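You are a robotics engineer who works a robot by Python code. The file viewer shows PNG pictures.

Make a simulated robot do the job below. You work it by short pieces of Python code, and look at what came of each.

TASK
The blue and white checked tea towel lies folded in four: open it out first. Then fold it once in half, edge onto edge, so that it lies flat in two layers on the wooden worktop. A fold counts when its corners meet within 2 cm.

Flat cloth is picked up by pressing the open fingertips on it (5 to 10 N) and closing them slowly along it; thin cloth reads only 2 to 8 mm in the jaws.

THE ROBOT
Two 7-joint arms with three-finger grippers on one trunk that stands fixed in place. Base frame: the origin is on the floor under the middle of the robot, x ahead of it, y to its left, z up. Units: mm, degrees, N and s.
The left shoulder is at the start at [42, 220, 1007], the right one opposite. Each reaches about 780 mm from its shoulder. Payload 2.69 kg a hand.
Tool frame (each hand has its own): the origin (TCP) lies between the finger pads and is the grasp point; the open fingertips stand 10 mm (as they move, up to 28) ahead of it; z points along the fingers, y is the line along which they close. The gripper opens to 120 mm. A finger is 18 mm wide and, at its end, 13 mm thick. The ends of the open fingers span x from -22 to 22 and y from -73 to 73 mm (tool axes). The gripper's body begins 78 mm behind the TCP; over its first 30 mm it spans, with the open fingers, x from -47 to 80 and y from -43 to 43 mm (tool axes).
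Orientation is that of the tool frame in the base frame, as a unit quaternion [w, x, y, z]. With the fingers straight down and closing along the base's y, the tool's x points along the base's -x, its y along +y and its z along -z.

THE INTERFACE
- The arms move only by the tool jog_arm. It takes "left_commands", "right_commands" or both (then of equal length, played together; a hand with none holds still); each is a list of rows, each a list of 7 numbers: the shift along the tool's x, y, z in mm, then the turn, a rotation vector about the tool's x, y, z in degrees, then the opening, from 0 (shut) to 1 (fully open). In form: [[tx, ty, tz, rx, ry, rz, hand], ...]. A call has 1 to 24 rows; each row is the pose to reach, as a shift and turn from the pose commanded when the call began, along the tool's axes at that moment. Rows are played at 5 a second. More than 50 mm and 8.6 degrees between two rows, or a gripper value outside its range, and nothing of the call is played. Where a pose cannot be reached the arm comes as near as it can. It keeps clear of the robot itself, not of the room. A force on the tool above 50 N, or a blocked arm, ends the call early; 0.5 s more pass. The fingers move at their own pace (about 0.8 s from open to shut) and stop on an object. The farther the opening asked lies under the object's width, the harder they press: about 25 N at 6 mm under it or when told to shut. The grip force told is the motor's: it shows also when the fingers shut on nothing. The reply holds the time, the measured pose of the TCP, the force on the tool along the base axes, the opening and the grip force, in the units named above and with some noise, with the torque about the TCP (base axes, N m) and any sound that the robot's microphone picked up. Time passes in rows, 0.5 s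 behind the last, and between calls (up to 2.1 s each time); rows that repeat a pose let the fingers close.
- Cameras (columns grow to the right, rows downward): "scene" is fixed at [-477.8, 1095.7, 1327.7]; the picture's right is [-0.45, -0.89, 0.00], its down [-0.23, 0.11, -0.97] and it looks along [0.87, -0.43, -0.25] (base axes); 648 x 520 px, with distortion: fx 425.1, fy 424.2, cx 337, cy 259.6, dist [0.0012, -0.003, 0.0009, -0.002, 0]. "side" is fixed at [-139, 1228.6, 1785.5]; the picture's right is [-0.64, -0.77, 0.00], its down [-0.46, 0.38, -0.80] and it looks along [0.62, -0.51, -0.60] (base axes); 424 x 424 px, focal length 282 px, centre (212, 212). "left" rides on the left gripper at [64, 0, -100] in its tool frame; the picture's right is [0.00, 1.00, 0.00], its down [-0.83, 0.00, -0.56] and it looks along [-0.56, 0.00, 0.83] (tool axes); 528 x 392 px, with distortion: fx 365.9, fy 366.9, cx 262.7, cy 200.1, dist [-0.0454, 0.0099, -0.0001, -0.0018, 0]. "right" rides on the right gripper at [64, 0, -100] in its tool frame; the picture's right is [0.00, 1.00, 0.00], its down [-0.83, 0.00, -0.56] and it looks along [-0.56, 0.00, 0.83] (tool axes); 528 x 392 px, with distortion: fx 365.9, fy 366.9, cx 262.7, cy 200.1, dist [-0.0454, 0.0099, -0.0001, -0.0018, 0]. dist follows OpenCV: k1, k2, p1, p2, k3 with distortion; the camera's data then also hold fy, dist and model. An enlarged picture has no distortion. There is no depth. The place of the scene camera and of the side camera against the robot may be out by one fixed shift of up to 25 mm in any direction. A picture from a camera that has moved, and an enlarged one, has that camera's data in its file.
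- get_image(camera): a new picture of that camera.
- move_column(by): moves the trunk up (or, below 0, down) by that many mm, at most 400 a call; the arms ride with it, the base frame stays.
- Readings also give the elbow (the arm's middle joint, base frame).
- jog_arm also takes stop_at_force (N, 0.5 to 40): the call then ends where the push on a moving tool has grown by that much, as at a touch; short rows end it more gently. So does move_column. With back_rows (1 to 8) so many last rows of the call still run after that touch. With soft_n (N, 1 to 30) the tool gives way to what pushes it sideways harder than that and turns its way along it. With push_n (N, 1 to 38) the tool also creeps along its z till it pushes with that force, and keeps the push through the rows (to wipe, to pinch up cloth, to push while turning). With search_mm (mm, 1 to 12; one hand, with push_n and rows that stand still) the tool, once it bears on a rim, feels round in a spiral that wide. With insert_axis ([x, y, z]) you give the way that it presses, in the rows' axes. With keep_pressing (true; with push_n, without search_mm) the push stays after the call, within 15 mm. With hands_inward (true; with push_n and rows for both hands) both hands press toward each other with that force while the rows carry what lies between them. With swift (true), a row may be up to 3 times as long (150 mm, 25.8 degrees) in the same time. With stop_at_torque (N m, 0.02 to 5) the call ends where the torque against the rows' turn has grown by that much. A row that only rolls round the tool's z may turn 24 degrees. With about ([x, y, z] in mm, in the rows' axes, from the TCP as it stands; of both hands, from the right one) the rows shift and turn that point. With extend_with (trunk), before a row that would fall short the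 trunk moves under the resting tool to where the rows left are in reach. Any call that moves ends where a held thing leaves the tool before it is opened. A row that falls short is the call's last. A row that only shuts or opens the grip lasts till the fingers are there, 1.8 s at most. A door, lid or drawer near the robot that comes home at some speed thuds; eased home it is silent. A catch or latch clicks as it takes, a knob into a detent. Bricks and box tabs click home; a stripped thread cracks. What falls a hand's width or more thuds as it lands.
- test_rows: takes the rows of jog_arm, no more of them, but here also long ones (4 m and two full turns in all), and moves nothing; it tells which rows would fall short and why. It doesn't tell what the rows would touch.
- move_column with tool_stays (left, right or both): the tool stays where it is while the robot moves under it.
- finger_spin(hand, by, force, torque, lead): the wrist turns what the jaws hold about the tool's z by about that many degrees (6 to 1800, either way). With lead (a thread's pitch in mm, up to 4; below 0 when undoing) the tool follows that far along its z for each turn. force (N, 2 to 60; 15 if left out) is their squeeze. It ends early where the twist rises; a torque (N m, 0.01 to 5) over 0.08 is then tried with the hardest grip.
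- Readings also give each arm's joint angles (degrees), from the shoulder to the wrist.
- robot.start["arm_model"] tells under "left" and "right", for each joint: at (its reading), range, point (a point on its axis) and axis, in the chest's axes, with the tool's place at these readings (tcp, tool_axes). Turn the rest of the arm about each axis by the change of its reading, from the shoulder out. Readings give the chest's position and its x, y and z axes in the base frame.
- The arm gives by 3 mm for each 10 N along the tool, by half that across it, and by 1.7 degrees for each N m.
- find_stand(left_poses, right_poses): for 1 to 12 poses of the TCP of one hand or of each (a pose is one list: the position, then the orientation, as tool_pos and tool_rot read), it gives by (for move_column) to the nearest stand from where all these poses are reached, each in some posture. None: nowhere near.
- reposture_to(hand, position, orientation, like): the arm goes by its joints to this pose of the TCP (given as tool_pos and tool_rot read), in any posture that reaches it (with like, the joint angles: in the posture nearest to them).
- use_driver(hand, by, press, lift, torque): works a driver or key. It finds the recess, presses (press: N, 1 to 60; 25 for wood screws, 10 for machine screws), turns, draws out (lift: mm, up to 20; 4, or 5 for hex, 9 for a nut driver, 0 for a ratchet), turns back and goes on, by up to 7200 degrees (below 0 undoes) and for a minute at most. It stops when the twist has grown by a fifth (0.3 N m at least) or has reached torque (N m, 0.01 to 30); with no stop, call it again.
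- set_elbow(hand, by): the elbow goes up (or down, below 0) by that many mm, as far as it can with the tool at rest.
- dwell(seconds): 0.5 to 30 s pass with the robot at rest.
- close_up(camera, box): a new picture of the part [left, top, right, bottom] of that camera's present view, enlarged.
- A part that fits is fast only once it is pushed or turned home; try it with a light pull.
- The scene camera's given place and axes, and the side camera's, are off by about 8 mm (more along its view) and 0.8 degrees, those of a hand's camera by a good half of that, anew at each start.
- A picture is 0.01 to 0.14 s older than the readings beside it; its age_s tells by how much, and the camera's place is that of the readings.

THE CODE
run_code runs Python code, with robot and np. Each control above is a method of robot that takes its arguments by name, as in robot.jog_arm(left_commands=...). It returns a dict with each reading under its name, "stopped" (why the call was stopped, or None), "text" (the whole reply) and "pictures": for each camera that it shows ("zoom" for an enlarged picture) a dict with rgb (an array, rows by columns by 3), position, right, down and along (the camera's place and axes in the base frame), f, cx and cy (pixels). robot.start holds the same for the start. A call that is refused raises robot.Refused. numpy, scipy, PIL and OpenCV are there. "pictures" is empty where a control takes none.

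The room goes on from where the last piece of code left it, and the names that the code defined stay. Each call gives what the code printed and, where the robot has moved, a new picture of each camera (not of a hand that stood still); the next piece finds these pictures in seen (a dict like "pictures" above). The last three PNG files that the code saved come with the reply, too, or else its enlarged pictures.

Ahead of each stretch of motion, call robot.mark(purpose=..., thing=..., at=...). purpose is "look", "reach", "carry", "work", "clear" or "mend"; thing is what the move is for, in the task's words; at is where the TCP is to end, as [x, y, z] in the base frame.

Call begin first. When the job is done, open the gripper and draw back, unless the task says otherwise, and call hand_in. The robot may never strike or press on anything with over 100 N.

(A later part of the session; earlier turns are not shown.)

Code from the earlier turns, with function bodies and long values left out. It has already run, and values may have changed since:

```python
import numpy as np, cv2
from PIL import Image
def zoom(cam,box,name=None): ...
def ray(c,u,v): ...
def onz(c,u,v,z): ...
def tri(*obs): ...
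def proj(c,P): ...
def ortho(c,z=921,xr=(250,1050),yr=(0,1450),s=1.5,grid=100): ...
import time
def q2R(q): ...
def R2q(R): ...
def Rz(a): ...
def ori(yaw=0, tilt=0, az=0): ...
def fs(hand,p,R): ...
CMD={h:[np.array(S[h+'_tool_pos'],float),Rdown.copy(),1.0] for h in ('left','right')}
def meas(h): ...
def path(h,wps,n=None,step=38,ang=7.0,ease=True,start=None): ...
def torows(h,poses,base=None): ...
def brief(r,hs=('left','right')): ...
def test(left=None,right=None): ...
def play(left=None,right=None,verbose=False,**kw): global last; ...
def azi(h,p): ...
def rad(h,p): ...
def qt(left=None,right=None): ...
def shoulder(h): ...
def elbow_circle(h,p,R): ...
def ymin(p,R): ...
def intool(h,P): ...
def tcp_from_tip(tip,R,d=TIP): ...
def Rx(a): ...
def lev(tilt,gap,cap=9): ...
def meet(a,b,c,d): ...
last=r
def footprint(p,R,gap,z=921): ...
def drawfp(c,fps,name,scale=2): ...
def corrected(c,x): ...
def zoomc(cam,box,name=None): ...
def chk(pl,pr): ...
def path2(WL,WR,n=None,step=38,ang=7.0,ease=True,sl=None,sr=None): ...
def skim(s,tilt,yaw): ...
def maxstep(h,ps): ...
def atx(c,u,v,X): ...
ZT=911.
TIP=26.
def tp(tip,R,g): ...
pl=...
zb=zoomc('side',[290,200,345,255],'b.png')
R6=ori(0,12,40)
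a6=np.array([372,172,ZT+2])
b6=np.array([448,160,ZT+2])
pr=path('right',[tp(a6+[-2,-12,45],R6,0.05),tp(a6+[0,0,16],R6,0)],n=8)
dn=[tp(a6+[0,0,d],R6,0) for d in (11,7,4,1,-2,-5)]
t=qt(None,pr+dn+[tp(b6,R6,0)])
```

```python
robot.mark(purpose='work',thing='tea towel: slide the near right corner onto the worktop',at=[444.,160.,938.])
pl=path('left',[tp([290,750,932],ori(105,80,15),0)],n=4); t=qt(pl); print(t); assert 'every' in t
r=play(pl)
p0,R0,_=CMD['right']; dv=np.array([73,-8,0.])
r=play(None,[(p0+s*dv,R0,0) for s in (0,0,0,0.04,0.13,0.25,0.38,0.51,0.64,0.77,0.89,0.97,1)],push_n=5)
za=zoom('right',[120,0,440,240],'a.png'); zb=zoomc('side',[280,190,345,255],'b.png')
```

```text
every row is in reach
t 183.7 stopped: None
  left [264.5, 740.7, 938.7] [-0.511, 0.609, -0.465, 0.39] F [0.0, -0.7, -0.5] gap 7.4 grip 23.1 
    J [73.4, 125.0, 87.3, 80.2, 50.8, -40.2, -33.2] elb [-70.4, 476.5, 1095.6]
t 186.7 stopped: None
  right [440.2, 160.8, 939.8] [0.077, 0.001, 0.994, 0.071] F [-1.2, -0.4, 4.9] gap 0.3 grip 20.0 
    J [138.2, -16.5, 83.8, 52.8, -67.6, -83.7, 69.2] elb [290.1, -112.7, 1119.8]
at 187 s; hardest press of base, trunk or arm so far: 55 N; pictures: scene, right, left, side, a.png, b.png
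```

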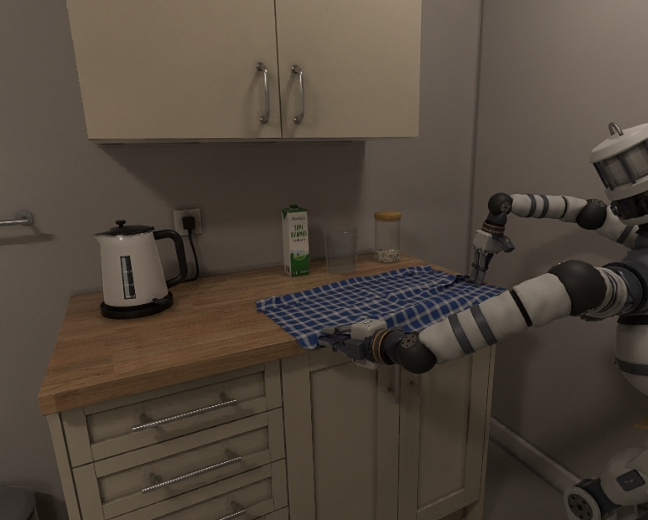

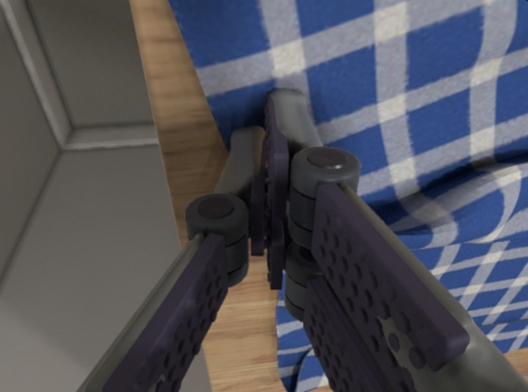

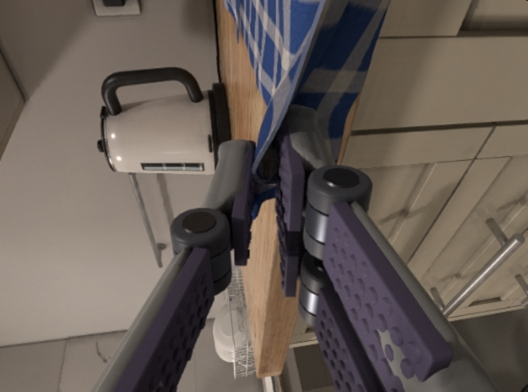

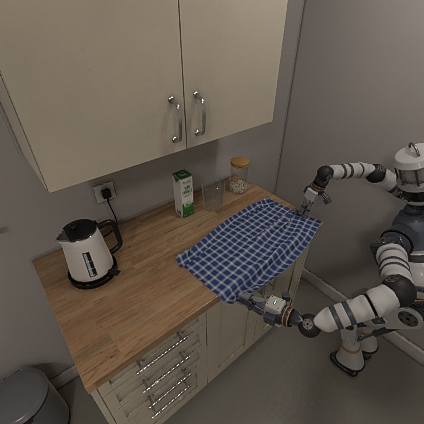

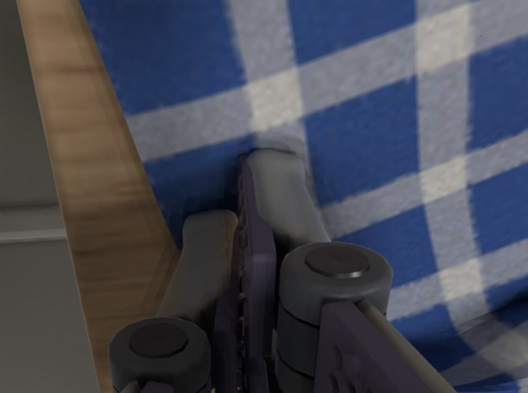

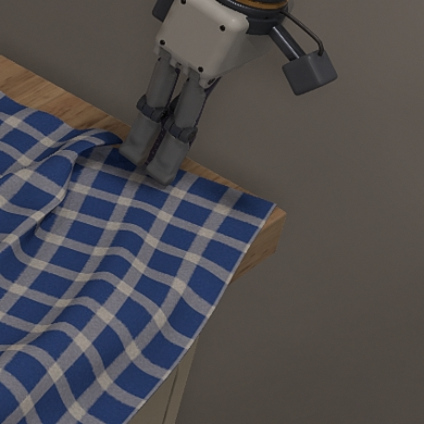

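```python
R7=ori(10,2,40); c7=np.array([371,168,ZT+1])
p0=CMD['right'][0]
pr=path('right',[(p0+[-3,-2,22],R6,0.05),(np.r_[c7[:2]+[8,-4],975],ori(8,7,40),0.3),(np.r_[c7[:2]-[3,3],966],ori(10,5,40),0.39)],n=9)
t=qt(None,pr+[tp(c7,R7,0.39)]); print(t); assert 'every' in qt(None,pr)
robot.mark(purpose='reach',thing='tea towel, near right corner',at=[371.,168.,938.])
r=play(None,pr)
Rr=robot.get_image(camera='right')['pictures']['right']
drawfp(Rr,footprint(tcp_from_tip(c7,R7,TIP),R7,47,ZT+1),'a.png'); zb=zoomc('side',[280,190,345,255],'b.png')
```

```text
right hand would fall short: row 10 (row 10: the arm would meet the robot's body; short by 7.0 mm and 1.0 degrees; the last pose is in reach with the trunk moved by -50.0 mm; with extend_with the robot looks for a place from which the rows are in reach)
t 189.1 stopped: None
  right [368.8, 165.1, 963.6] [0.036, -0.087, 0.995, 0.027] F [-0.4, -0.1, -0.8] gap 46.2 grip 0.0 
    J [143.0, -18.0, 88.3, 58.6, -62.2, -91.4, 67.6] elb [272.9, -103.7, 1141.1]
at 189 s; hardest press of base, trunk or arm so far: 55 N; pictures: scene, right, side, a.png, b.png
```

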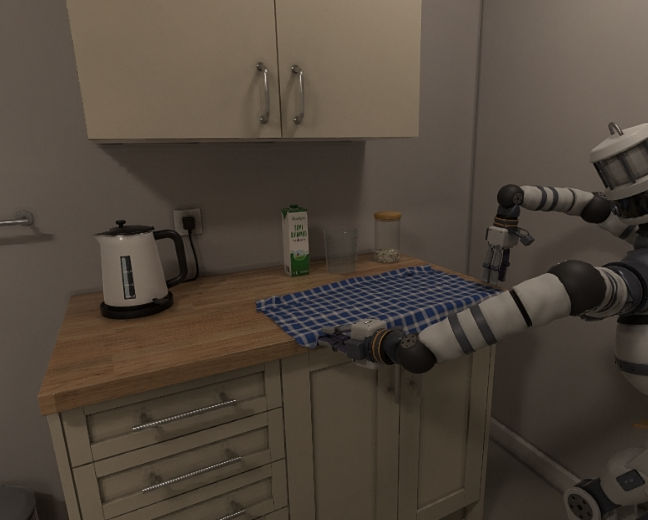

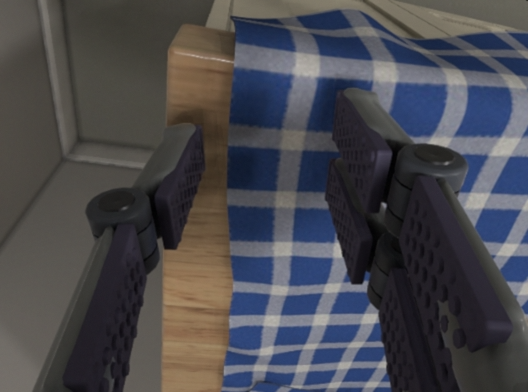

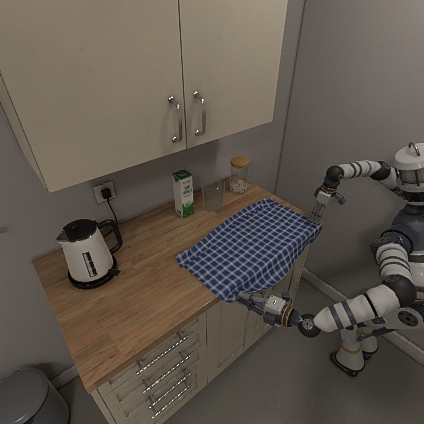

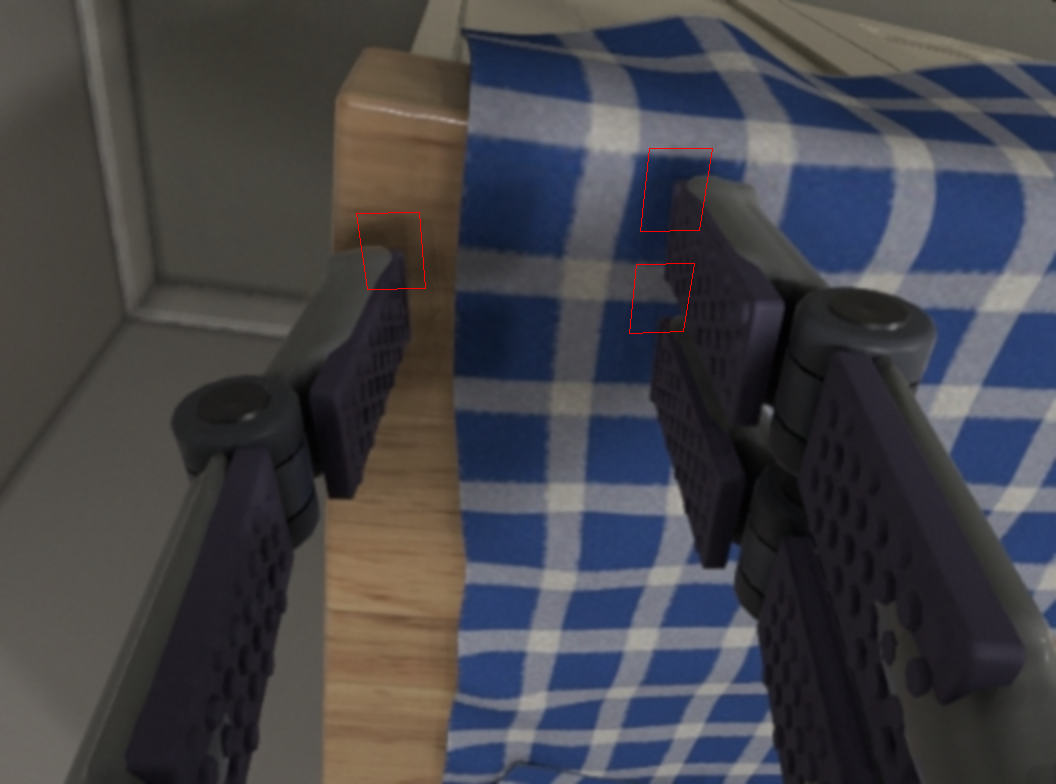

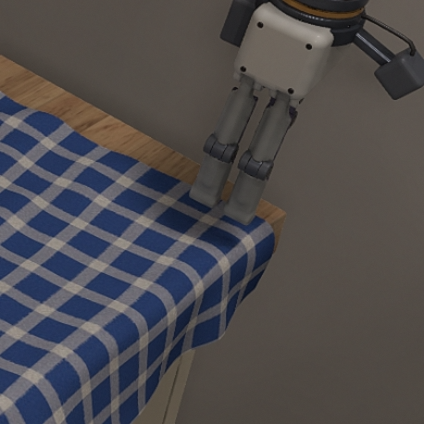

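```python
zb=zoomc('side',[175,165,335,325]); Image.fromarray(ortho(zb,z=920,xr=(200,860),yr=(30,880),s=1,grid=100)).save('c.png')
for tilt in (46,50,54):
    R8=ori(34,tilt,36)
    lo=R8@np.array([22,6,TIP]); a8=np.array([535,195,ZT+1])-lo; b8=a8+[85,-12,0]
    pr=path('right',[([440,170,1000],ori(20,24,38),0.15),(a8+[-4,0,16],R8,0)])
    dn=[(a8+[0,0,d],R8,0) for d in (11,7,4,1,-2,-5)]
    t=qt(None,pr+dn+[(b8,R8,0)]); print(tilt,len(pr),t[:150],a8,[(a8+R8@np.array(q)).round() for q in ([80,0,-78],[100,0,-100])])
    if 'every' in t: break
```

```text
46 9 every row is in reach [536.08352555 187.4262981  945.72632521] [array([444., 124., 942.]), array([420., 107., 943.])]
at 189 s; hardest press of base, trunk or arm so far: 55 N; pictures: scene, side, c.png
```

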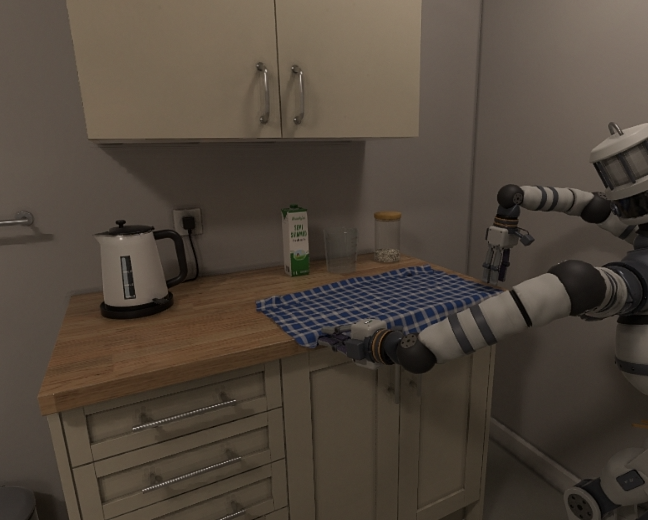

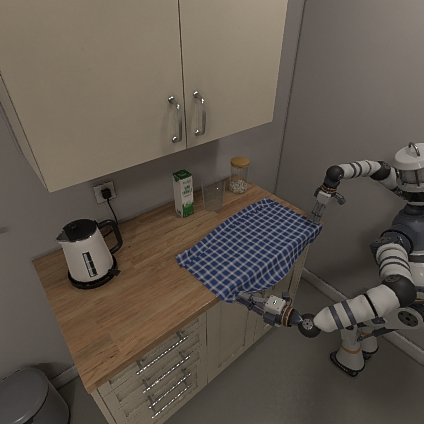

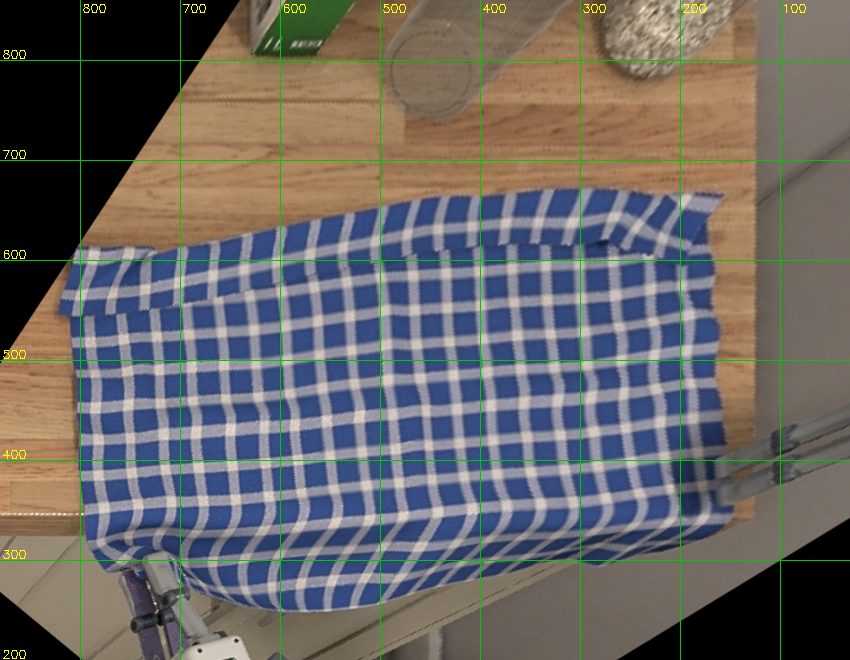

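```python
dv=np.array([90,4,0.]); ok=False
for tilt in (46,48,50,52):
    R8=ori(34,tilt,36)
    lo=R8@np.array([22,6,TIP]); a8=np.array([528,192,ZT+1])-lo
    pr=path('right',[([440,168,1000],ori(20,24,38),0.15),(a8+[-4,0,16],R8,0)])
    dn=[(a8+[0,0,d],R8,0) for d in (11,7,4,1,-2,-5)]
    t=qt(None,pr+dn+[(a8+dv,R8,0)]); print(tilt,t[:120])
    if 'every' in t: ok=True;break
assert ok
robot.mark(purpose='mend',thing='tea towel: draw its right side outward',at=[float(x) for x in a8+dv])
r=play(None,pr)
r=play(None,dn,stop_at_force=3)
assert r['stopped'] and 'force' in r['stopped']
p0,R0,_=CMD['right']
r=play(None,[(p0+s*dv,R0,0) for s in (0,0,0,0.03,0.1,0.2,0.31,0.42,0.53,0.64,0.75,0.85,0.93,0.98,1)],push_n=4)
zb=zoomc('side',[240,170,345,275],'b.png'); za=zoomc('scene',[400,240,530,344],'a.png')
```

```text
46 every row is in reach
t 191.3 stopped: None
  right [527.4, 183.7, 958.5] [0.368, -0.266, 0.881, 0.131] F [-0.4, 0.8, 0.5] gap 0.1 grip 19.9 
    J [137.4, -5.7, 78.6, 72.8, -96.7, -51.5, 54.8] elb [303.1, -164.2, 1123.0]
t 193.1 stopped: stopped in row 6 (right hand): the force on the tool changed by as much as was asked; the commanded pose now lies on the row's line, as far along as the tool got
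  right [531.1, 183.7, 945.8] [0.368, -0.266, 0.881, 0.131] F [-0.5, -0.2, 1.1] gap 0.1 grip 19.6 
    J [136.5, -5.9, 77.0, 73.1, -97.8, -49.9, 56.1] elb [306.8, -161.2, 1118.1]
t 196.7 stopped: None
  right [619.9, 187.0, 944.9] [0.367, -0.269, 0.881, 0.129] F [0.2, -0.5, -0.1] gap 0.1 grip 19.8 
    J [126.7, -20.2, 81.3, 29.9, -84.1, -50.6, 20.0] elb [298.5, -91.4, 1066.1]
at 197 s; hardest press of base, trunk or arm so far: 55 N; pictures: scene, right, side, b.png, a.png
```

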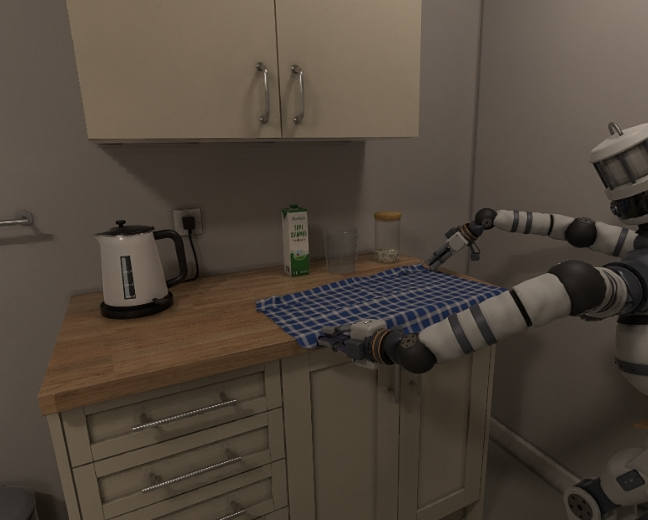

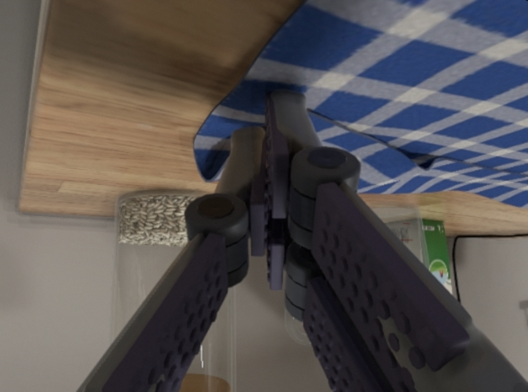

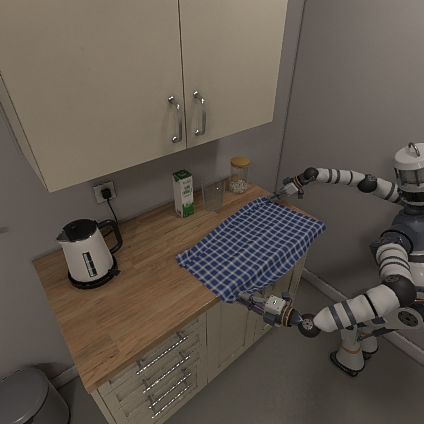

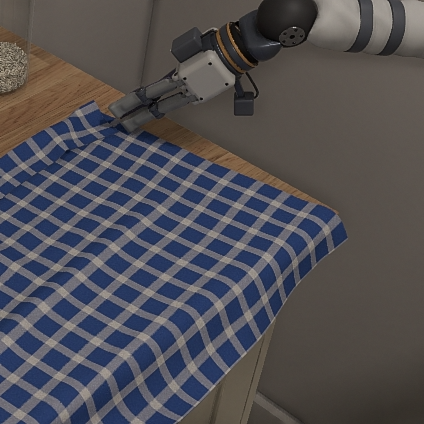

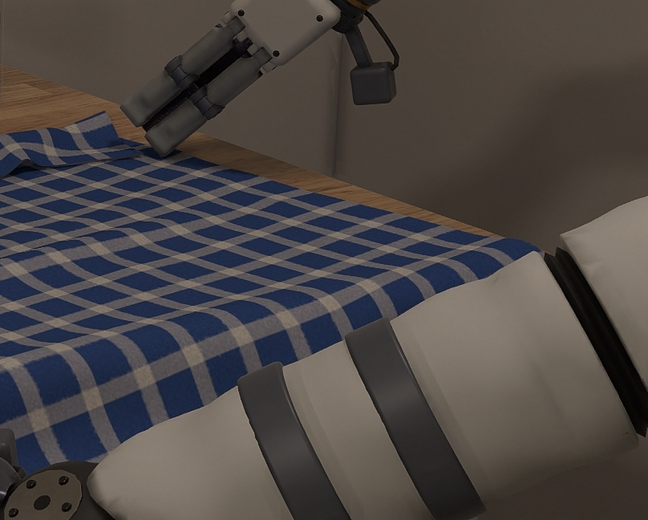

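```python
zb=zoomc('side',[175,165,335,325]); Image.fromarray(ortho(zb,z=920,xr=(200,860),yr=(30,880),s=1,grid=100)).save('c.png')
zc=zoomc('side',[290,200,345,255],'b.png')
```

```text
at 197 s; hardest press of base, trunk or arm so far: 55 N; pictures: c.png, b.png
```

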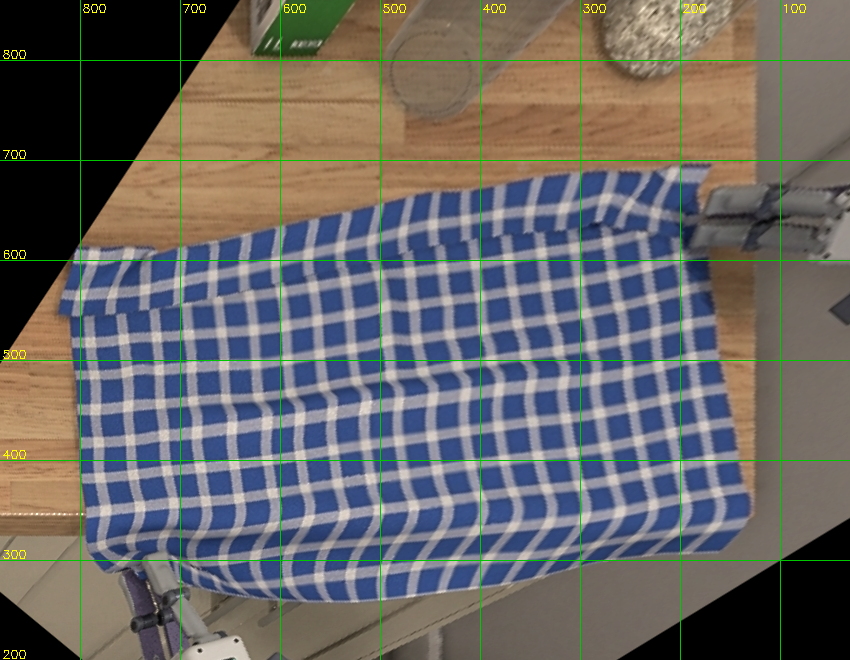

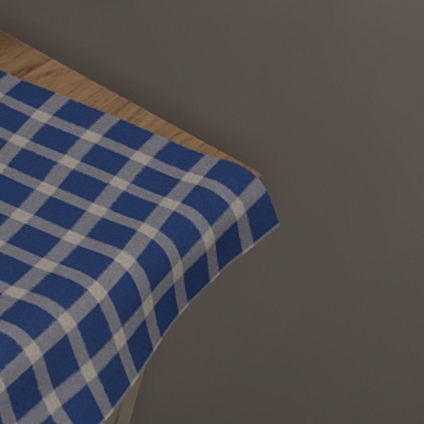

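```python
dv=np.array([42,13,-1.5]); R8=ori(34,42,36)
lo=R8@np.array([22,6,TIP]); a8=np.array([540,190,ZT+1])-lo
p0=CMD['right'][0]
pr=path('right',[(p0+[-12,-4,20],CMD['right'][1],0),(a8+[0,0,14],R8,0)],n=6)
dn=[(a8+[0,0,d],R8,0) for d in (9,5,2,-1,-4,-7)]
t=qt(None,pr+dn+[(a8+dv+8*R8[:,2],R8,0)]); print(t); assert 'every' in t
robot.mark(purpose='mend',thing='tea towel: draw its right side outward',at=[float(x) for x in a8+dv])
r=play(None,pr+dn,stop_at_force=4)
assert r['stopped'] and 'force' in r['stopped']
p0,R0,_=CMD['right']
r=play(None,[(p0+s*dv,R0,0) for s in (0,0,0,0.05,0.15,0.28,0.41,0.54,0.67,0.8,0.92,1)],push_n=6)
zb=zoomc('side',[240,170,345,275],'b.png')
```

```text
every row is in reach
t 202.3 stopped: stopped in row 12 (right hand): the force on the tool changed by as much as was asked; the commanded pose now lies on the row's line, as far along as the tool got
  right [541.7, 183.0, 945.3] [0.341, -0.272, 0.892, 0.12] F [0.6, 0.5, 0.6] gap 0.1 grip 19.7 
    J [137.2, -9.0, 76.0, 64.3, -88.2, -51.5, 46.0] elb [304.8, -146.5, 1115.5]
t 205.2 stopped: None
  right [583.8, 197.0, 946.0] [0.338, -0.272, 0.893, 0.117] F [-0.9, -0.5, 4.1] gap 0.1 grip 20.4 
    J [131.4, -18.7, 78.1, 39.5, -81.9, -53.9, 28.1] elb [299.4, -101.5, 1085.9]
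at 205 s; hardest press of base, trunk or arm so far: 55 N; pictures: scene, right, side, b.png
```

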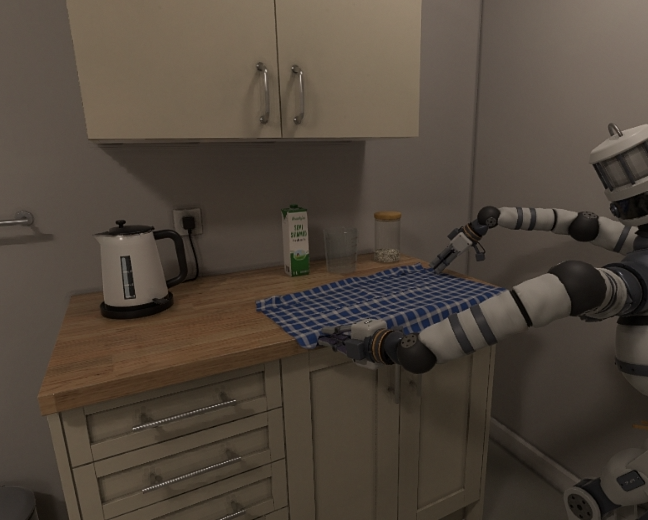

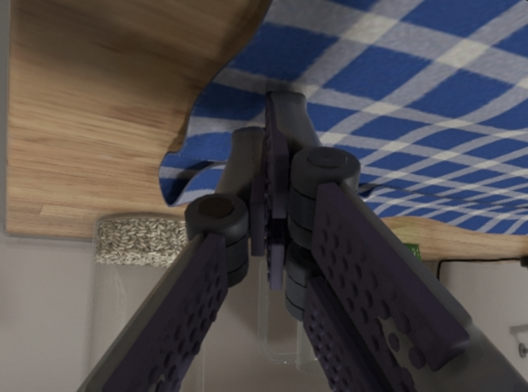

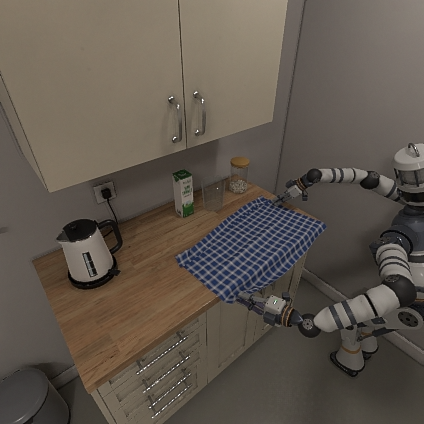

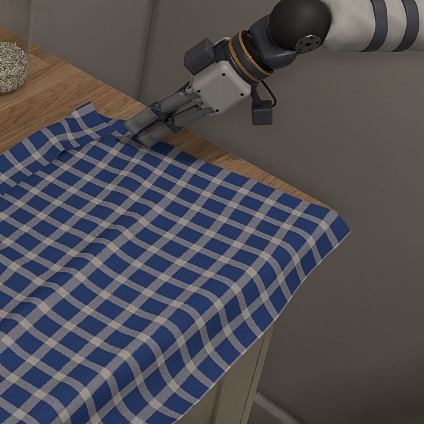

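```python
c7=np.array([358,166,ZT+1]); p0=CMD['right'][0]
for tilt,az in ((0,0),(2,90),(3,60),(4,30),(4,70),(6,50)):
    R7=ori(8,tilt,az)
    pr=path('right',[(p0+[-10,-6,28],CMD['right'][1],0.05),([450,165,985],ori(20,20,38),0.25),(np.r_[c7[:2]-[1,3],962],ori(8,max(tilt,4),50),0.39)])
    t=qt(None,pr+[tp(c7,R7,0.39)]); print(tilt,az,t[:140])
    if 'every' in t: break
assert 'every' in t
robot.mark(purpose='reach',thing='tea towel, near right corner',at=[358.,166.,938.])
r=play(None,pr)
Rr=robot.get_image(camera='right')['pictures']['right']
drawfp(Rr,footprint(tcp_from_tip(c7,R7,TIP),R7,47,ZT+1),'a.png'); zb=zoomc('side',[280,190,345,255],'b.png')
```

```text
0 0 right hand would fall short: row 11 (row 11: the arm would meet the robot's body; short by 6.0 mm and 1.0 degrees; the last pose is in reach
2 90 every row is in reach
t 208.6 stopped: None
  right [357.6, 163.2, 959.7] [0.024, -0.07, 0.997, 0.029] F [0.2, -0.1, 0.4] gap 50.2 grip 0.0 
    J [144.9, -17.4, 86.2, 60.8, -58.1, -89.6, 70.2] elb [268.4, -104.6, 1149.3]
at 209 s; hardest press of base, trunk or arm so far: 55 N; pictures: scene, right, side, a.png, b.png
```

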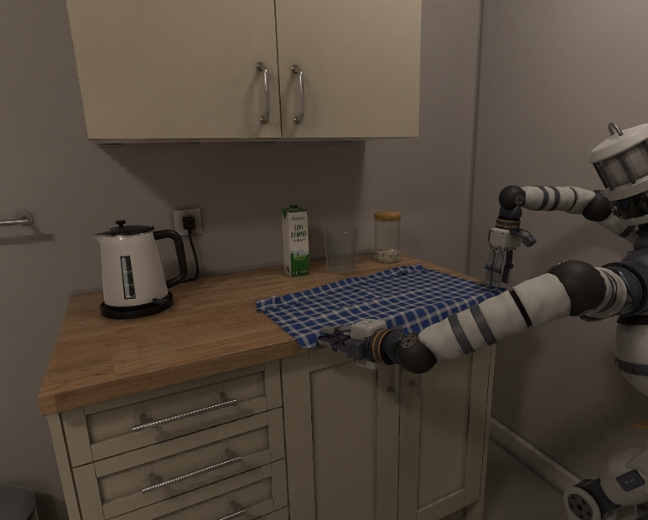

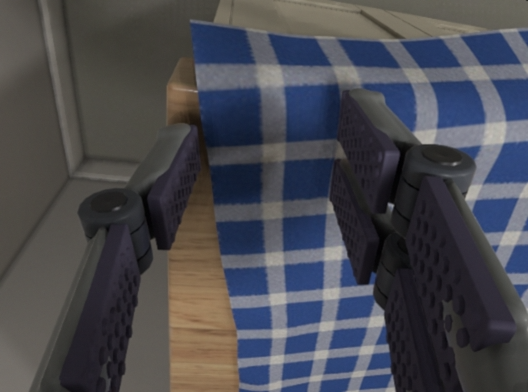

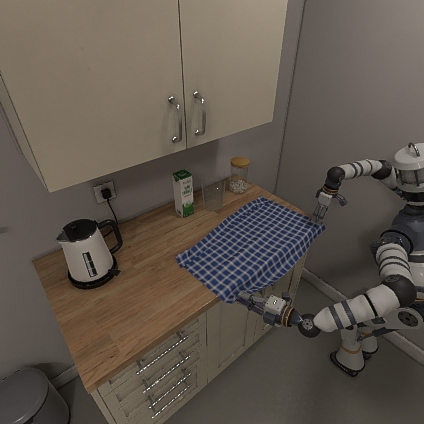

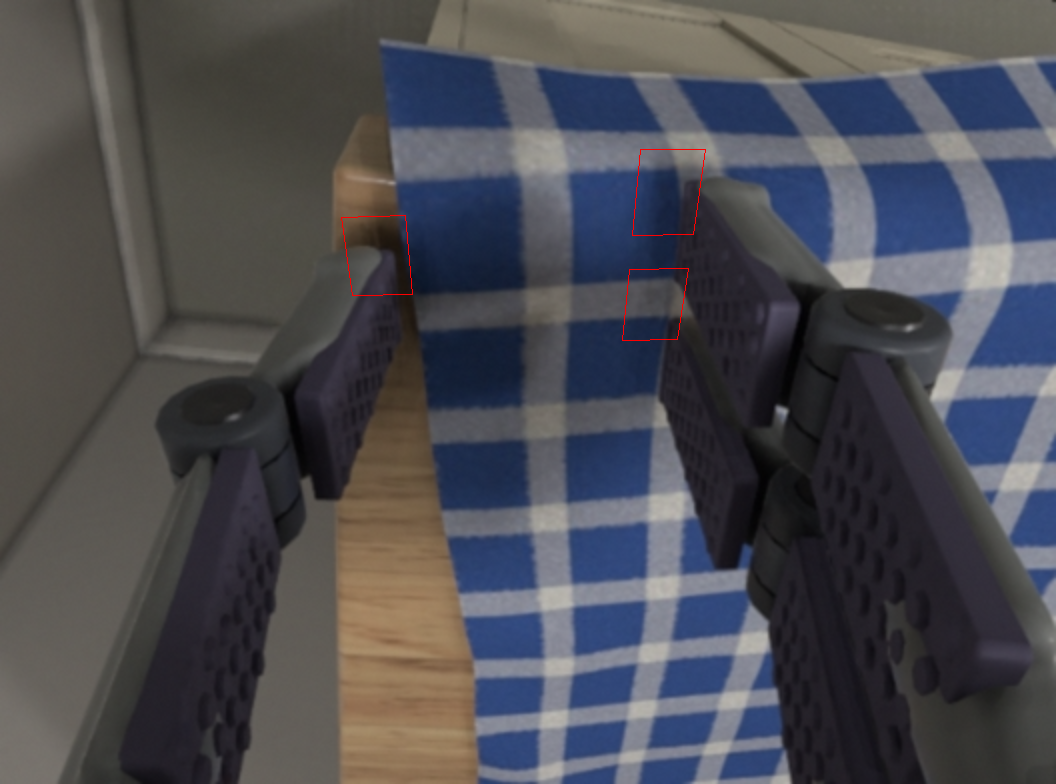

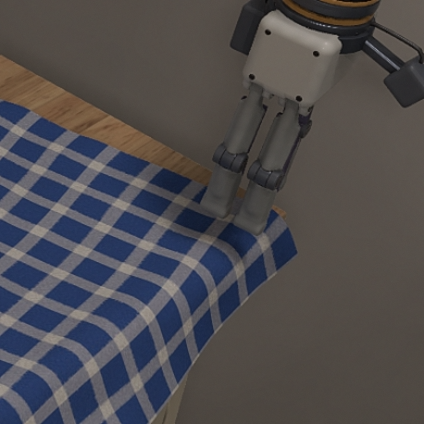

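```python
print(last['right_tool_pos'],last['left_tool_pos'],last['left_finger_gap'])
Rr=robot.get_image(camera='right')['pictures']['right']
for uv in ((199,90),(205,127),(211,165),(191,20)): P=onz(Rr,uv[0]-7,uv[1],ZT+1); print(uv,P.round(1),intool('right',P))
print('table front',onz(Rr,185-7,90,ZT).round(1))
c7=np.array([358,172,ZT+1])
for tilt,az in ((0,0),(1,90),(2,90),(3,30),(4,10),(6,10),(8,10),(4,45),(6,30),(3,90),(4,70)):
    R7=ori(5,tilt,az); t0=tcp_from_tip(c7,R7,TIP)
    pr=[(t0+[0,0,12],R7,0.365)]+[(t0+[0,0,d],R7,0.365) for d in (7,4,1,-2,-5)]
    print(tilt,az,qt(None,pr)[:110],round((R7@np.array([9,-28,TIP]))[2]-(R7@np.array([11,28,TIP]))[2],1))
```

```text
[357.6, 163.2, 959.7] [264.4, 741.5, 939.3] 7.4
(199, 90) [345.4 136.9 912. ] [ 18.2 -26.9  45.4]
(205, 127) [361.  139.9 912. ] [  2.3 -26.1  46.3]
(211, 165) [379.3 143.4 912. ] [-16.2 -25.3  47.3]
(191, 20) [320.1 133.2 912. ] [ 43.7 -27.   44.1]
table front [346.4 131.3 911. ]
0 0 right hand would fall short: row 1, 2, 3, 4, 5, 6 (row 1: the arm would meet the robot's body; short by 7.0 mm 0.0
1 90 right hand would fall short: row 1, 2, 3, 4, 5, 6 (row 1: the arm would meet the robot's body; short by 6.0 mm -1.0
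2 90 every row is in reach -1.9
3 30 every row is in reach -1.1
4 10 every row is in reach -0.2
6 10 every row is in reach -0.3
8 10 every row is in reach -0.4
4 45 every row is in reach -2.4
6 30 every row is in reach -2.3
3 90 every row is in reach -2.9
4 70 every row is in reach -3.5
at 209 s; hardest press of base, trunk or arm so far: 55 N; pictures: scene, side
```

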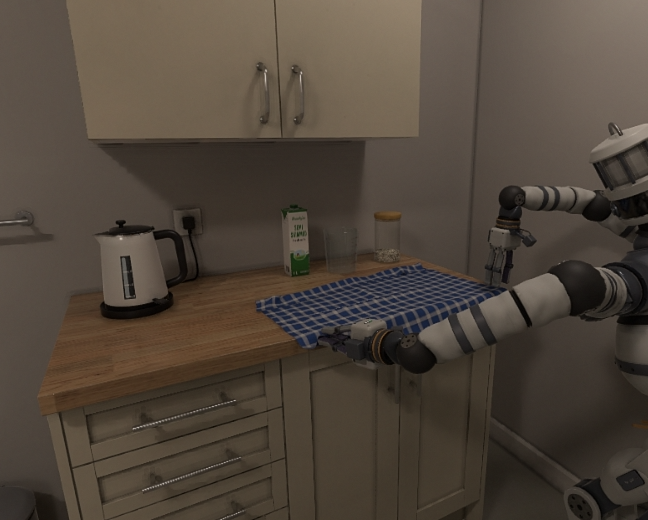

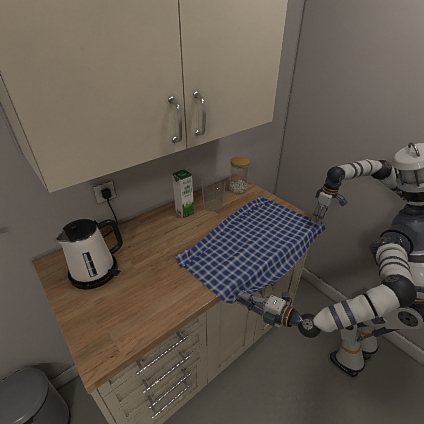

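```python
c7=np.array([358,174.5,ZT+1])
for tilt in (4,5,6,7):
    R7=ori(6,tilt,10); t0=tcp_from_tip(c7,R7,TIP)
    pr=[(t0+[0,-3,15],R7,0.365),(t0+[0,0,10],R7,0.365)]+[(t0+[0,0,d],R7,0.365) for d in (7,4,1,-2,-5,-8)]
    t=qt(None,pr); print(tilt,t[:100])
    if 'every' in t: break
assert 'every' in t
r=play(None,pr,stop_at_force=3); print(r['right_torque'])
za=zoom('right',[150,20,390,200],'a.png')
assert r['stopped'] and 'force' in r['stopped']
p0,R0,_=CMD['right']
robot.mark(purpose='work',thing='tea towel: pinch the near right corner',at=[float(x) for x in p0])
gs=[0.365,0.365,0.315,0.265,0.215,0.165,0.115,0.07,0,0,0]
r=play(None,[(p0,R0,x) for x in gs],push_n=6); print(r['right_torque'])
zb=zoom('right',[150,20,390,200],'b.png'); zc=zoomc('side',[290,195,345,250],'c.png')
```

```text
4 right hand would fall short: row 2, 3, 4, 5, 6, 7, 8 (row 2: the arm would meet the robot's body; sh
5 every row is in reach
t 210.9 stopped: stopped in row 6 (right hand): the force on the tool changed by as much as was asked; the commanded pose now lies on the row's line, as far along as the tool got
  right [358.5, 176.1, 941.8] [0.043, -0.052, 0.998, 0.009] F [0.1, -0.6, 0.9] gap 43.7 grip 0.0 
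    J [149.4, -21.6, 78.0, 59.7, -52.0, -84.8, 70.9] elb [253.8, -86.6, 1153.4]
[0.01, -0.02, -0.01]
t 219.9 stopped: None
  right [356.3, 173.6, 937.7] [0.043, -0.052, 0.998, 0.009] F [-0.3, 0.7, 8.1] gap 2.2 grip 25.0 
    J [149.5, -21.5, 77.4, 60.4, -51.6, -84.1, 71.0] elb [255.9, -85.5, 1156.6]
[0.05, 0.03, -0.03]
at 220 s; hardest press of base, trunk or arm so far: 55 N; pictures: scene, right, side, a.png, b.png, c.png
```

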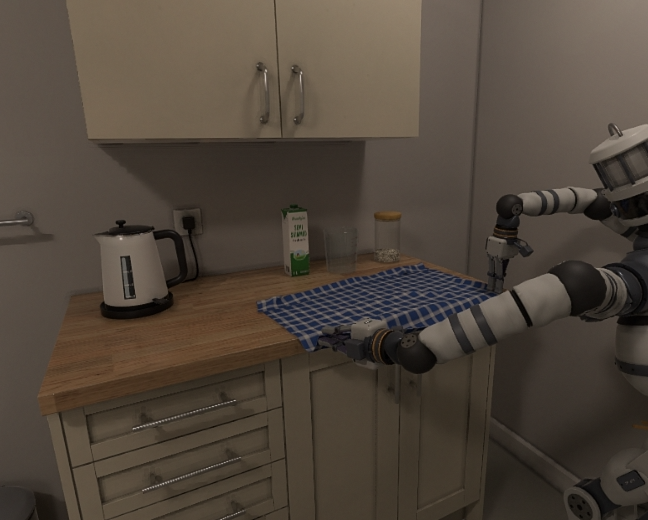

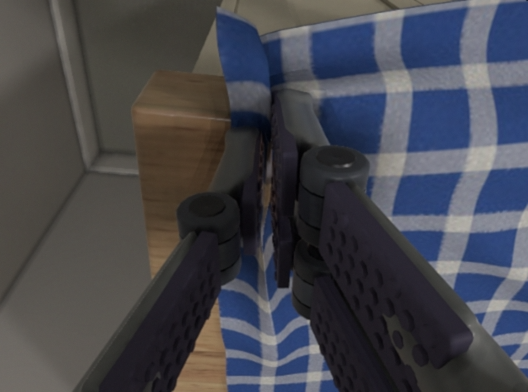

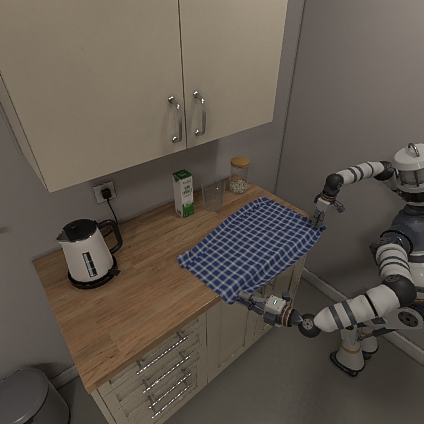

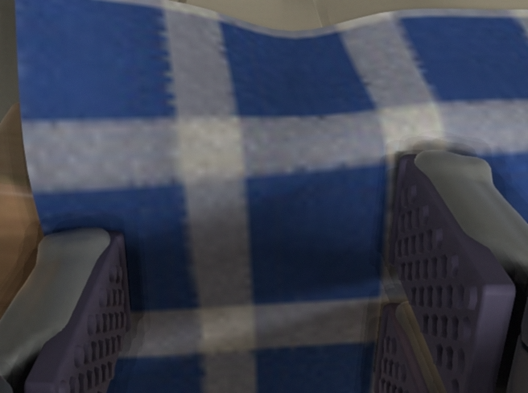

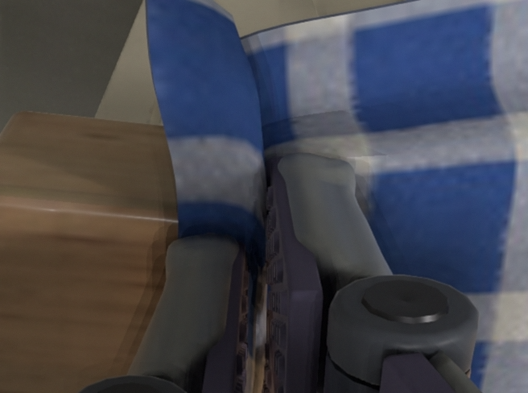

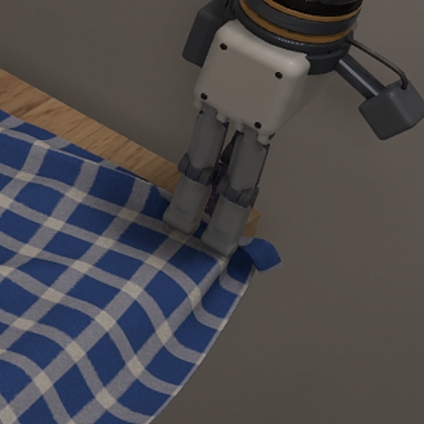

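```python
print(last['left_contact_force'],last['right_contact_force'])
def chain(rows,ell,tau,drag,ts,T=None,N=18,mu=0.25,Lg=18.,dt=0.002,rec=False):
    # rows: (P,K,2) hand x,h at 0.2 s steps (row 0 = rest pose). ell,tau,drag,ts: (P,)
    P,K,_=rows.shape; ds=(ell/(N-1))[:,None]; g=9810.
    X=np.zeros((P,N,2)); X[:,:,0]=rows[:,0,0][:,None]; X[:,:,1]=np.maximum(rows[:,0,1][:,None]-ds*np.arange(N),0); V=np.zeros_like(X)
    h=rows[:,0].copy(); h1=h.copy(); mx=np.full(P,-1e9); out=[]; ar=np.arange(P)
    T=T or 0.2*K*1.15+0.7
    wi=np.ones(N); wi[0]=0
    for s in range(int(T/dt)):
        u=np.clip(s*dt/(0.2*ts),0,K-1-1e-6); i=u.astype(int); f=(u-i)[:,None]
        aim=rows[ar,i]*(1-f)+rows[ar,i+1]*f
        h1+=(aim-h1)*(dt/0.04); h+=(h1-h)*(dt/tau)[:,None]
        A=np.zeros_like(X); A[:,:,1]=-g
        D=X[:,:-2]-2*X[:,1:-1]+X[:,2:]; k=(g*Lg**3/ds**4)[:,:,None]
        A[:,:-2]-=k*D; A[:,1:-1]+=2*k*D; A[:,2:]-=k*D
        t_=np.gradient(X,axis=1); t_/=np.linalg.norm(t_,axis=2,keepdims=True)+1e-9; n_=np.stack([-t_[...,1],t_[...,0]],-1)
        vn=(V*n_).sum(-1); A-=(drag[:,None]*0.0036*vn*np.abs(vn))[...,None]*n_+0.3*V
        Y=X+(V+A*dt)*dt; Y[:,0]=h
        for it in range(8):
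            for o in (0,1):
                a=Y[:,o:-1:2]; b=Y[:,o+1::2]; d=b-a; l=np.linalg.norm(d,axis=2,keepdims=True); c=d*(1-ds[:,:,None]/l)
                wa=wi[o:-1:2][None,:,None]; wb=wi[o+1::2][None,:,None]
                a+=c*wa/(wa+wb); b-=c*wb/(wa+wb)
        pen=np.maximum(-Y[...,1],0); Y[...,1]+=pen; dx=Y[...,0]-X[...,0]; Y[...,0]-=np.sign(dx)*np.minimum(np.abs(dx),mu*pen)
        V=(Y-X)/dt; X=Y; mx=np.maximum(mx,X[...,0].max(1))
        if rec and s%25==0: out.append(X.copy())
    return X,mx,out
var=[(420,0.06,0,1),(420,0.14,0,1),(420,0.1,1,1),(420,0.1,0,1.15),(400,0.1,0,1),(440,0.1,0,1)]
def ev(C):
    C=np.array(C,float); P=len(C); R=np.repeat(C,len(var),0); v=np.tile(np.array(var,float),(P,1))
    X,mx,_=chain(R,v[:,0],v[:,1],v[:,2],v[:,3]); return X.reshape(P,len(var),-1,2),mx.reshape(P,-1)
C=[];lab=[]
for x0 in (330,300):
  for h3 in (430,400,370):
    for h4 in (340,300,260):
      for h5 in (230,190):
        xs=np.linspace(x0,530,4)
        C.append([[xs[0],455],[xs[1],455],[xs[2],(455+h3)/2+10],[xs[3],h3],[530,h4],[510,h5],[470,h5-40]]); lab.append((x0,h3,h4,h5))
t=time.time(); X,mx=ev(C); print(time.time()-t)
for l,x,m in zip(lab,X,mx): print(l,x[:,-1,0].round(),m.round())
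```

```text
[-0.6, -0.5, -0.7] [-0.3, 0.7, 8.1]
8.8737051486969
(330, 430, 340, 230) [604. 544. 513. 580. 599. 521.] [658. 654. 624. 660. 670. 640.]
(330, 430, 340, 190) [599. 559. 519. 587. 601. 523.] [654. 661. 620. 665. 679. 654.]
(330, 430, 300, 230) [592. 578. 510. 591. 638. 508.] [617. 630. 613. 644. 665. 645.]
(330, 430, 300, 190) [592. 573. 515. 598. 623. 513.] [617. 627. 614. 648. 651. 644.]
(330, 430, 260, 230) [608. 583. 524. 619. 613. 515.] [618. 613. 579. 647. 643. 622.]
(330, 430, 260, 190) [618. 587. 526. 619. 604. 519.] [621. 626. 600. 647. 637. 623.]
(330, 400, 340, 230) [530. 519. 489. 529. 554. 505.] [643. 629. 615. 630. 646. 639.]
(330, 400, 340, 190) [535. 523. 489. 533. 563. 510.] [638. 626. 615. 634. 663. 641.]
(330, 400, 300, 230) [501. 501. 463. 519. 533. 488.] [643. 633. 617. 624. 653. 627.]
(330, 400, 300, 190) [521. 509. 472. 524. 560. 487.] [647. 637. 620. 629. 658. 644.]
(330, 400, 260, 230) [507. 491. 467. 511. 578. 469.] [642. 624. 596. 644. 636. 631.]
(330, 400, 260, 190) [521. 497. 472. 522. 586. 478.] [645. 628. 596. 647. 636. 637.]
(330, 370, 340, 230) [522. 507. 472. 506. 531. 483.] [631. 621. 598. 609. 639. 617.]
(330, 370, 340, 190) [521. 506. 472. 508. 541. 483.] [648. 631. 596. 607. 642. 615.]
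(330, 370, 300, 230) [491. 481. 450. 490. 516. 465.] [630. 614. 601. 615. 629. 621.]
(330, 370, 300, 190) [500. 487. 450. 492. 517. 466.] [631. 618. 599. 618. 642. 624.]
(330, 370, 260, 230) [480. 466. 431. 481. 488. 448.] [633. 618. 600. 616. 629. 614.]
(330, 370, 260, 190) [486. 470. 436. 484. 505. 451.] [638. 622. 609. 632. 631. 633.]
(300, 430, 340, 230) [674. 561. 508. 582. 601. 528.] [688. 658. 634. 668. 680. 644.]
(300, 430, 340, 190) [677. 566. 512. 594. 624. 539.] [686. 669. 636. 673. 688. 652.]
(300, 430, 300, 230) [630. 574. 509. 582. 647. 507.] [649. 652. 609. 668. 679. 651.]
(300, 430, 300, 190) [644. 574. 511. 592. 632. 522.] [652. 651. 611. 671. 671. 654.]
(300, 430, 260, 230) [644. 591. 498. 610. 611. 515.] [648. 617. 597. 665. 638. 634.]
(300, 430, 260, 190) [646. 586. 496. 613. 605. 524.] [647. 635. 596. 667. 637. 654.]
(300, 400, 340, 230) [535. 526. 490. 546. 556. 525.] [659. 644. 617. 633. 664. 651.]
(300, 400, 340, 190) [551. 536. 493. 541. 580. 524.] [659. 640. 617. 643. 660. 658.]
(300, 400, 300, 230) [528. 518. 462. 522. 527. 495.] [654. 639. 615. 634. 661. 636.]
(300, 400, 300, 190) [527. 516. 469. 531. 563. 503.] [660. 645. 618. 632. 667. 645.]
(300, 400, 260, 230) [501. 490. 461. 515. 578. 468.] [648. 632. 586. 648. 639. 641.]
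(300, 400, 260, 190) [521. 503. 454. 526. 587. 487.] [648. 634. 607. 652. 635. 645.]
(300, 370, 340, 230) [530. 519. 478. 519. 557. 496.] [650. 626. 604. 620. 648. 637.]
(300, 370, 340, 190) [543. 518. 476. 522. 551. 501.] [650. 643. 625. 623. 657. 633.]
(300, 370, 300, 230) [498. 493. 451. 503. 519. 481.] [645. 626. 602. 626. 634. 632.]
(300, 370, 300, 190) [513. 498. 451. 501. 524. 480.] [646. 625. 600. 626. 649. 639.]
(300, 370, 260, 230) [492. 479. 431. 485. 487. 452.] [643. 622. 599. 620. 638. 621.]
(300, 370, 260, 190) [496. 480. 433. 491. 511. 464.] [651. 631. 608. 627. 639. 632.]
at 220 s; hardest press of base, trunk or arm so far: 55 N; pictures: none, as the robot has not moved
```

```python
rng=np.random.default_rng(0)
def fix(C):
    C=C.copy()
    C[...,1]=np.clip(C[...,1],60,485)
    xm=42+np.sqrt(np.maximum(755**2-515**2-(C[...,1]+911-1007)**2,1))+20
    C[...,0]=np.clip(C[...,0],300,xm); C[:,0,1]=np.maximum(C[:,0,1],455)
    for k in range(1,C.shape[1]):
        d=C[:,k]-C[:,k-1]; l=np.linalg.norm(d,axis=1,keepdims=True); C[:,k]=C[:,k-1]+d*np.minimum(1,135/np.maximum(l,1e-6))
    return C
def cost(C):
    X,mx=ev(C); tail=X[:,:,-1,0]; fold=X[...,0].max(2)-tail
    return (np.abs(tail-700)+2*fold+2*np.maximum(mx-730,0)).mean(1),tail,mx
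mu_=np.array([[420,460],[360,465],[305,470],[340,475],[430,470],[510,420],[545,310],[520,210],[480,170]],float); sd=np.full_like(mu_,28.)
t=time.time()
for gen in range(5):
    C=fix(mu_+sd*rng.standard_normal((50,)+mu_.shape)); C[0]=fix(mu_[None])[0]
    c,tail,mx=cost(C); o=np.argsort(c)[:8]; mu_=C[o].mean(0); sd=0.5*sd+0.5*C[o].std(0)+2
    print(gen,round(time.time()-t),c[o[0]].round(),tail[o[0]].round(),mx[o[0]].round())
print(C[o[0]].round().tolist()); best=C[o[0]]
```

```text
0 13 87.0 [627. 631. 538. 658. 613. 661.] [692. 649. 598. 668. 671. 686.]
1 25 37.0 [722. 685. 592. 649. 701. 713.] [737. 691. 594. 694. 707. 719.]
2 37 33.0 [711. 677. 582. 663. 692. 704.] [719. 681. 583. 679. 695. 711.]
3 50 29.0 [700. 691. 591. 661. 701. 714.] [719. 693. 605. 688. 704. 716.]
4 60 32.0 [708. 678. 604. 654. 681. 697.] [715. 679. 604. 672. 688. 700.]
[[395.0, 485.0], [354.0, 484.0], [351.0, 462.0], [339.0, 485.0], [470.0, 451.0], [454.0, 485.0], [524.0, 398.0], [532.0, 263.0], [487.0, 176.0]]
at 220 s; hardest press of base, trunk or arm so far: 55 N; pictures: none, as the robot has not moved
```

```python
def oL(ph,psi): return ori(psi+90,ph,psi)
def tips(ps): return np.array([p+TIP*R[:,2] for p,R,g in ps])
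def chk(pl,pr):
    sp=np.linalg.norm(tips(pl)-tips(pr),axis=1); t=qt(pl,pr); ym=min(ymin(p,R) for p,R,g in pr)
    print('n',len(pl),t,'| ymin',round(ym),'| span',sp.min().round(),sp.max().round(),'| steps',maxstep('left',pl),maxstep('right',pr))
    return 'every' in t and ym>-226
pl,pr=path2([tp([292,747,965],oL(80,17),0),tp([335,745,1065],oL(80,30),0),tp([395,744,1235],oL(88,42),0),tp([412,743,1395],oL(100,48),0)],
            [tp([356,174,945],ori(6,10,25),0),tp([380,175,1040],ori(8,26,35),0),tp([405,176,1205],ori(12,51,38),0),tp([417,176,1368],ori(15,76,42),0)],n=24)
chk(pl,pr)
for (p,R,g),(p2,R2_,g2) in list(zip(pl,pr))[::3]:
    c,n,rr,d=elbow_circle('left',p,R); print(p.round(),round(d),'elbow max x',round(c[0]+rr*np.sqrt(1-n[0]**2)),'| right d',round(elbow_circle('right',p2,R2_)[3]))
```

```text
n 24 every row is in reach | ymin -193 | span 568.0 580.0 | steps (np.float64(22.1), np.float64(2.5)) (np.float64(21.7), np.float64(3.5))
[265. 742. 944.] 464 elbow max x 209 | right d 509
[ 276.  737. 1000.] 441 elbow max x 234 | right d 494
[ 308.  733. 1058.] 425 elbow max x 264 | right d 489
[ 334.  730. 1118.] 428 elbow max x 278 | right d 488
[ 359.  728. 1178.] 443 elbow max x 284 | right d 492
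[ 376.  727. 1239.] 464 elbow max x 281 | right d 499
[ 387.  725. 1302.] 489 elbow max x 271 | right d 505
[ 394.  724. 1366.] 518 elbow max x 250 | right d 517
at 220 s; hardest press of base, trunk or arm so far: 55 N; pictures: scene, side
```

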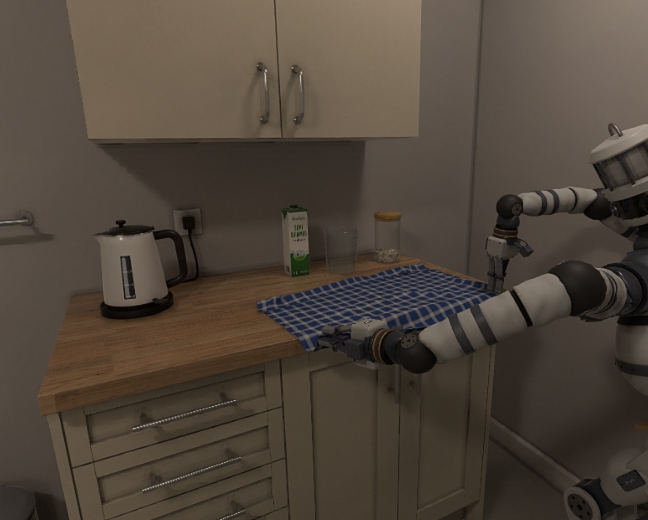

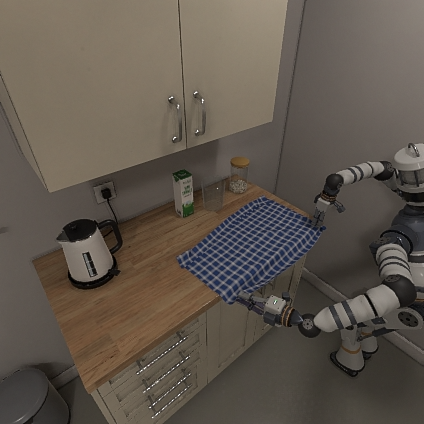

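```python
robot.mark(purpose='work',thing='tea towel: lift by the near corners so that the far strip drops open',at=[float(x) for x in pl[-1][0]])
r=play(pl,pr)
za=zoomc('scene',[280,70,580,330],'a.png'); zb=zoomc('side',[190,70,390,270],'b.png')
```

```text
t 227.3 stopped: None
  left [394.9, 723.8, 1392.4] [0.715, -0.603, 0.229, -0.271] F [-0.5, -0.2, 0.2] gap 7.4 grip 22.6 
    J [156.3, 61.8, 121.2, 50.1, -152.8, -54.7, 97.0] elb [148.7, 465.1, 1123.3]
  right [400.7, 158.5, 1372.7] [0.506, -0.101, 0.782, 0.35] F [-0.3, 0.4, -1.0] gap 2.2 grip 24.9 
    J [165.9, -2.7, 113.7, 55.5, -93.4, -66.9, 63.7] elb [207.4, -180.6, 1241.3]
at 228 s; hardest press of base, trunk or arm so far: 55 N; pictures: scene, right, left, side, a.png, b.png
```

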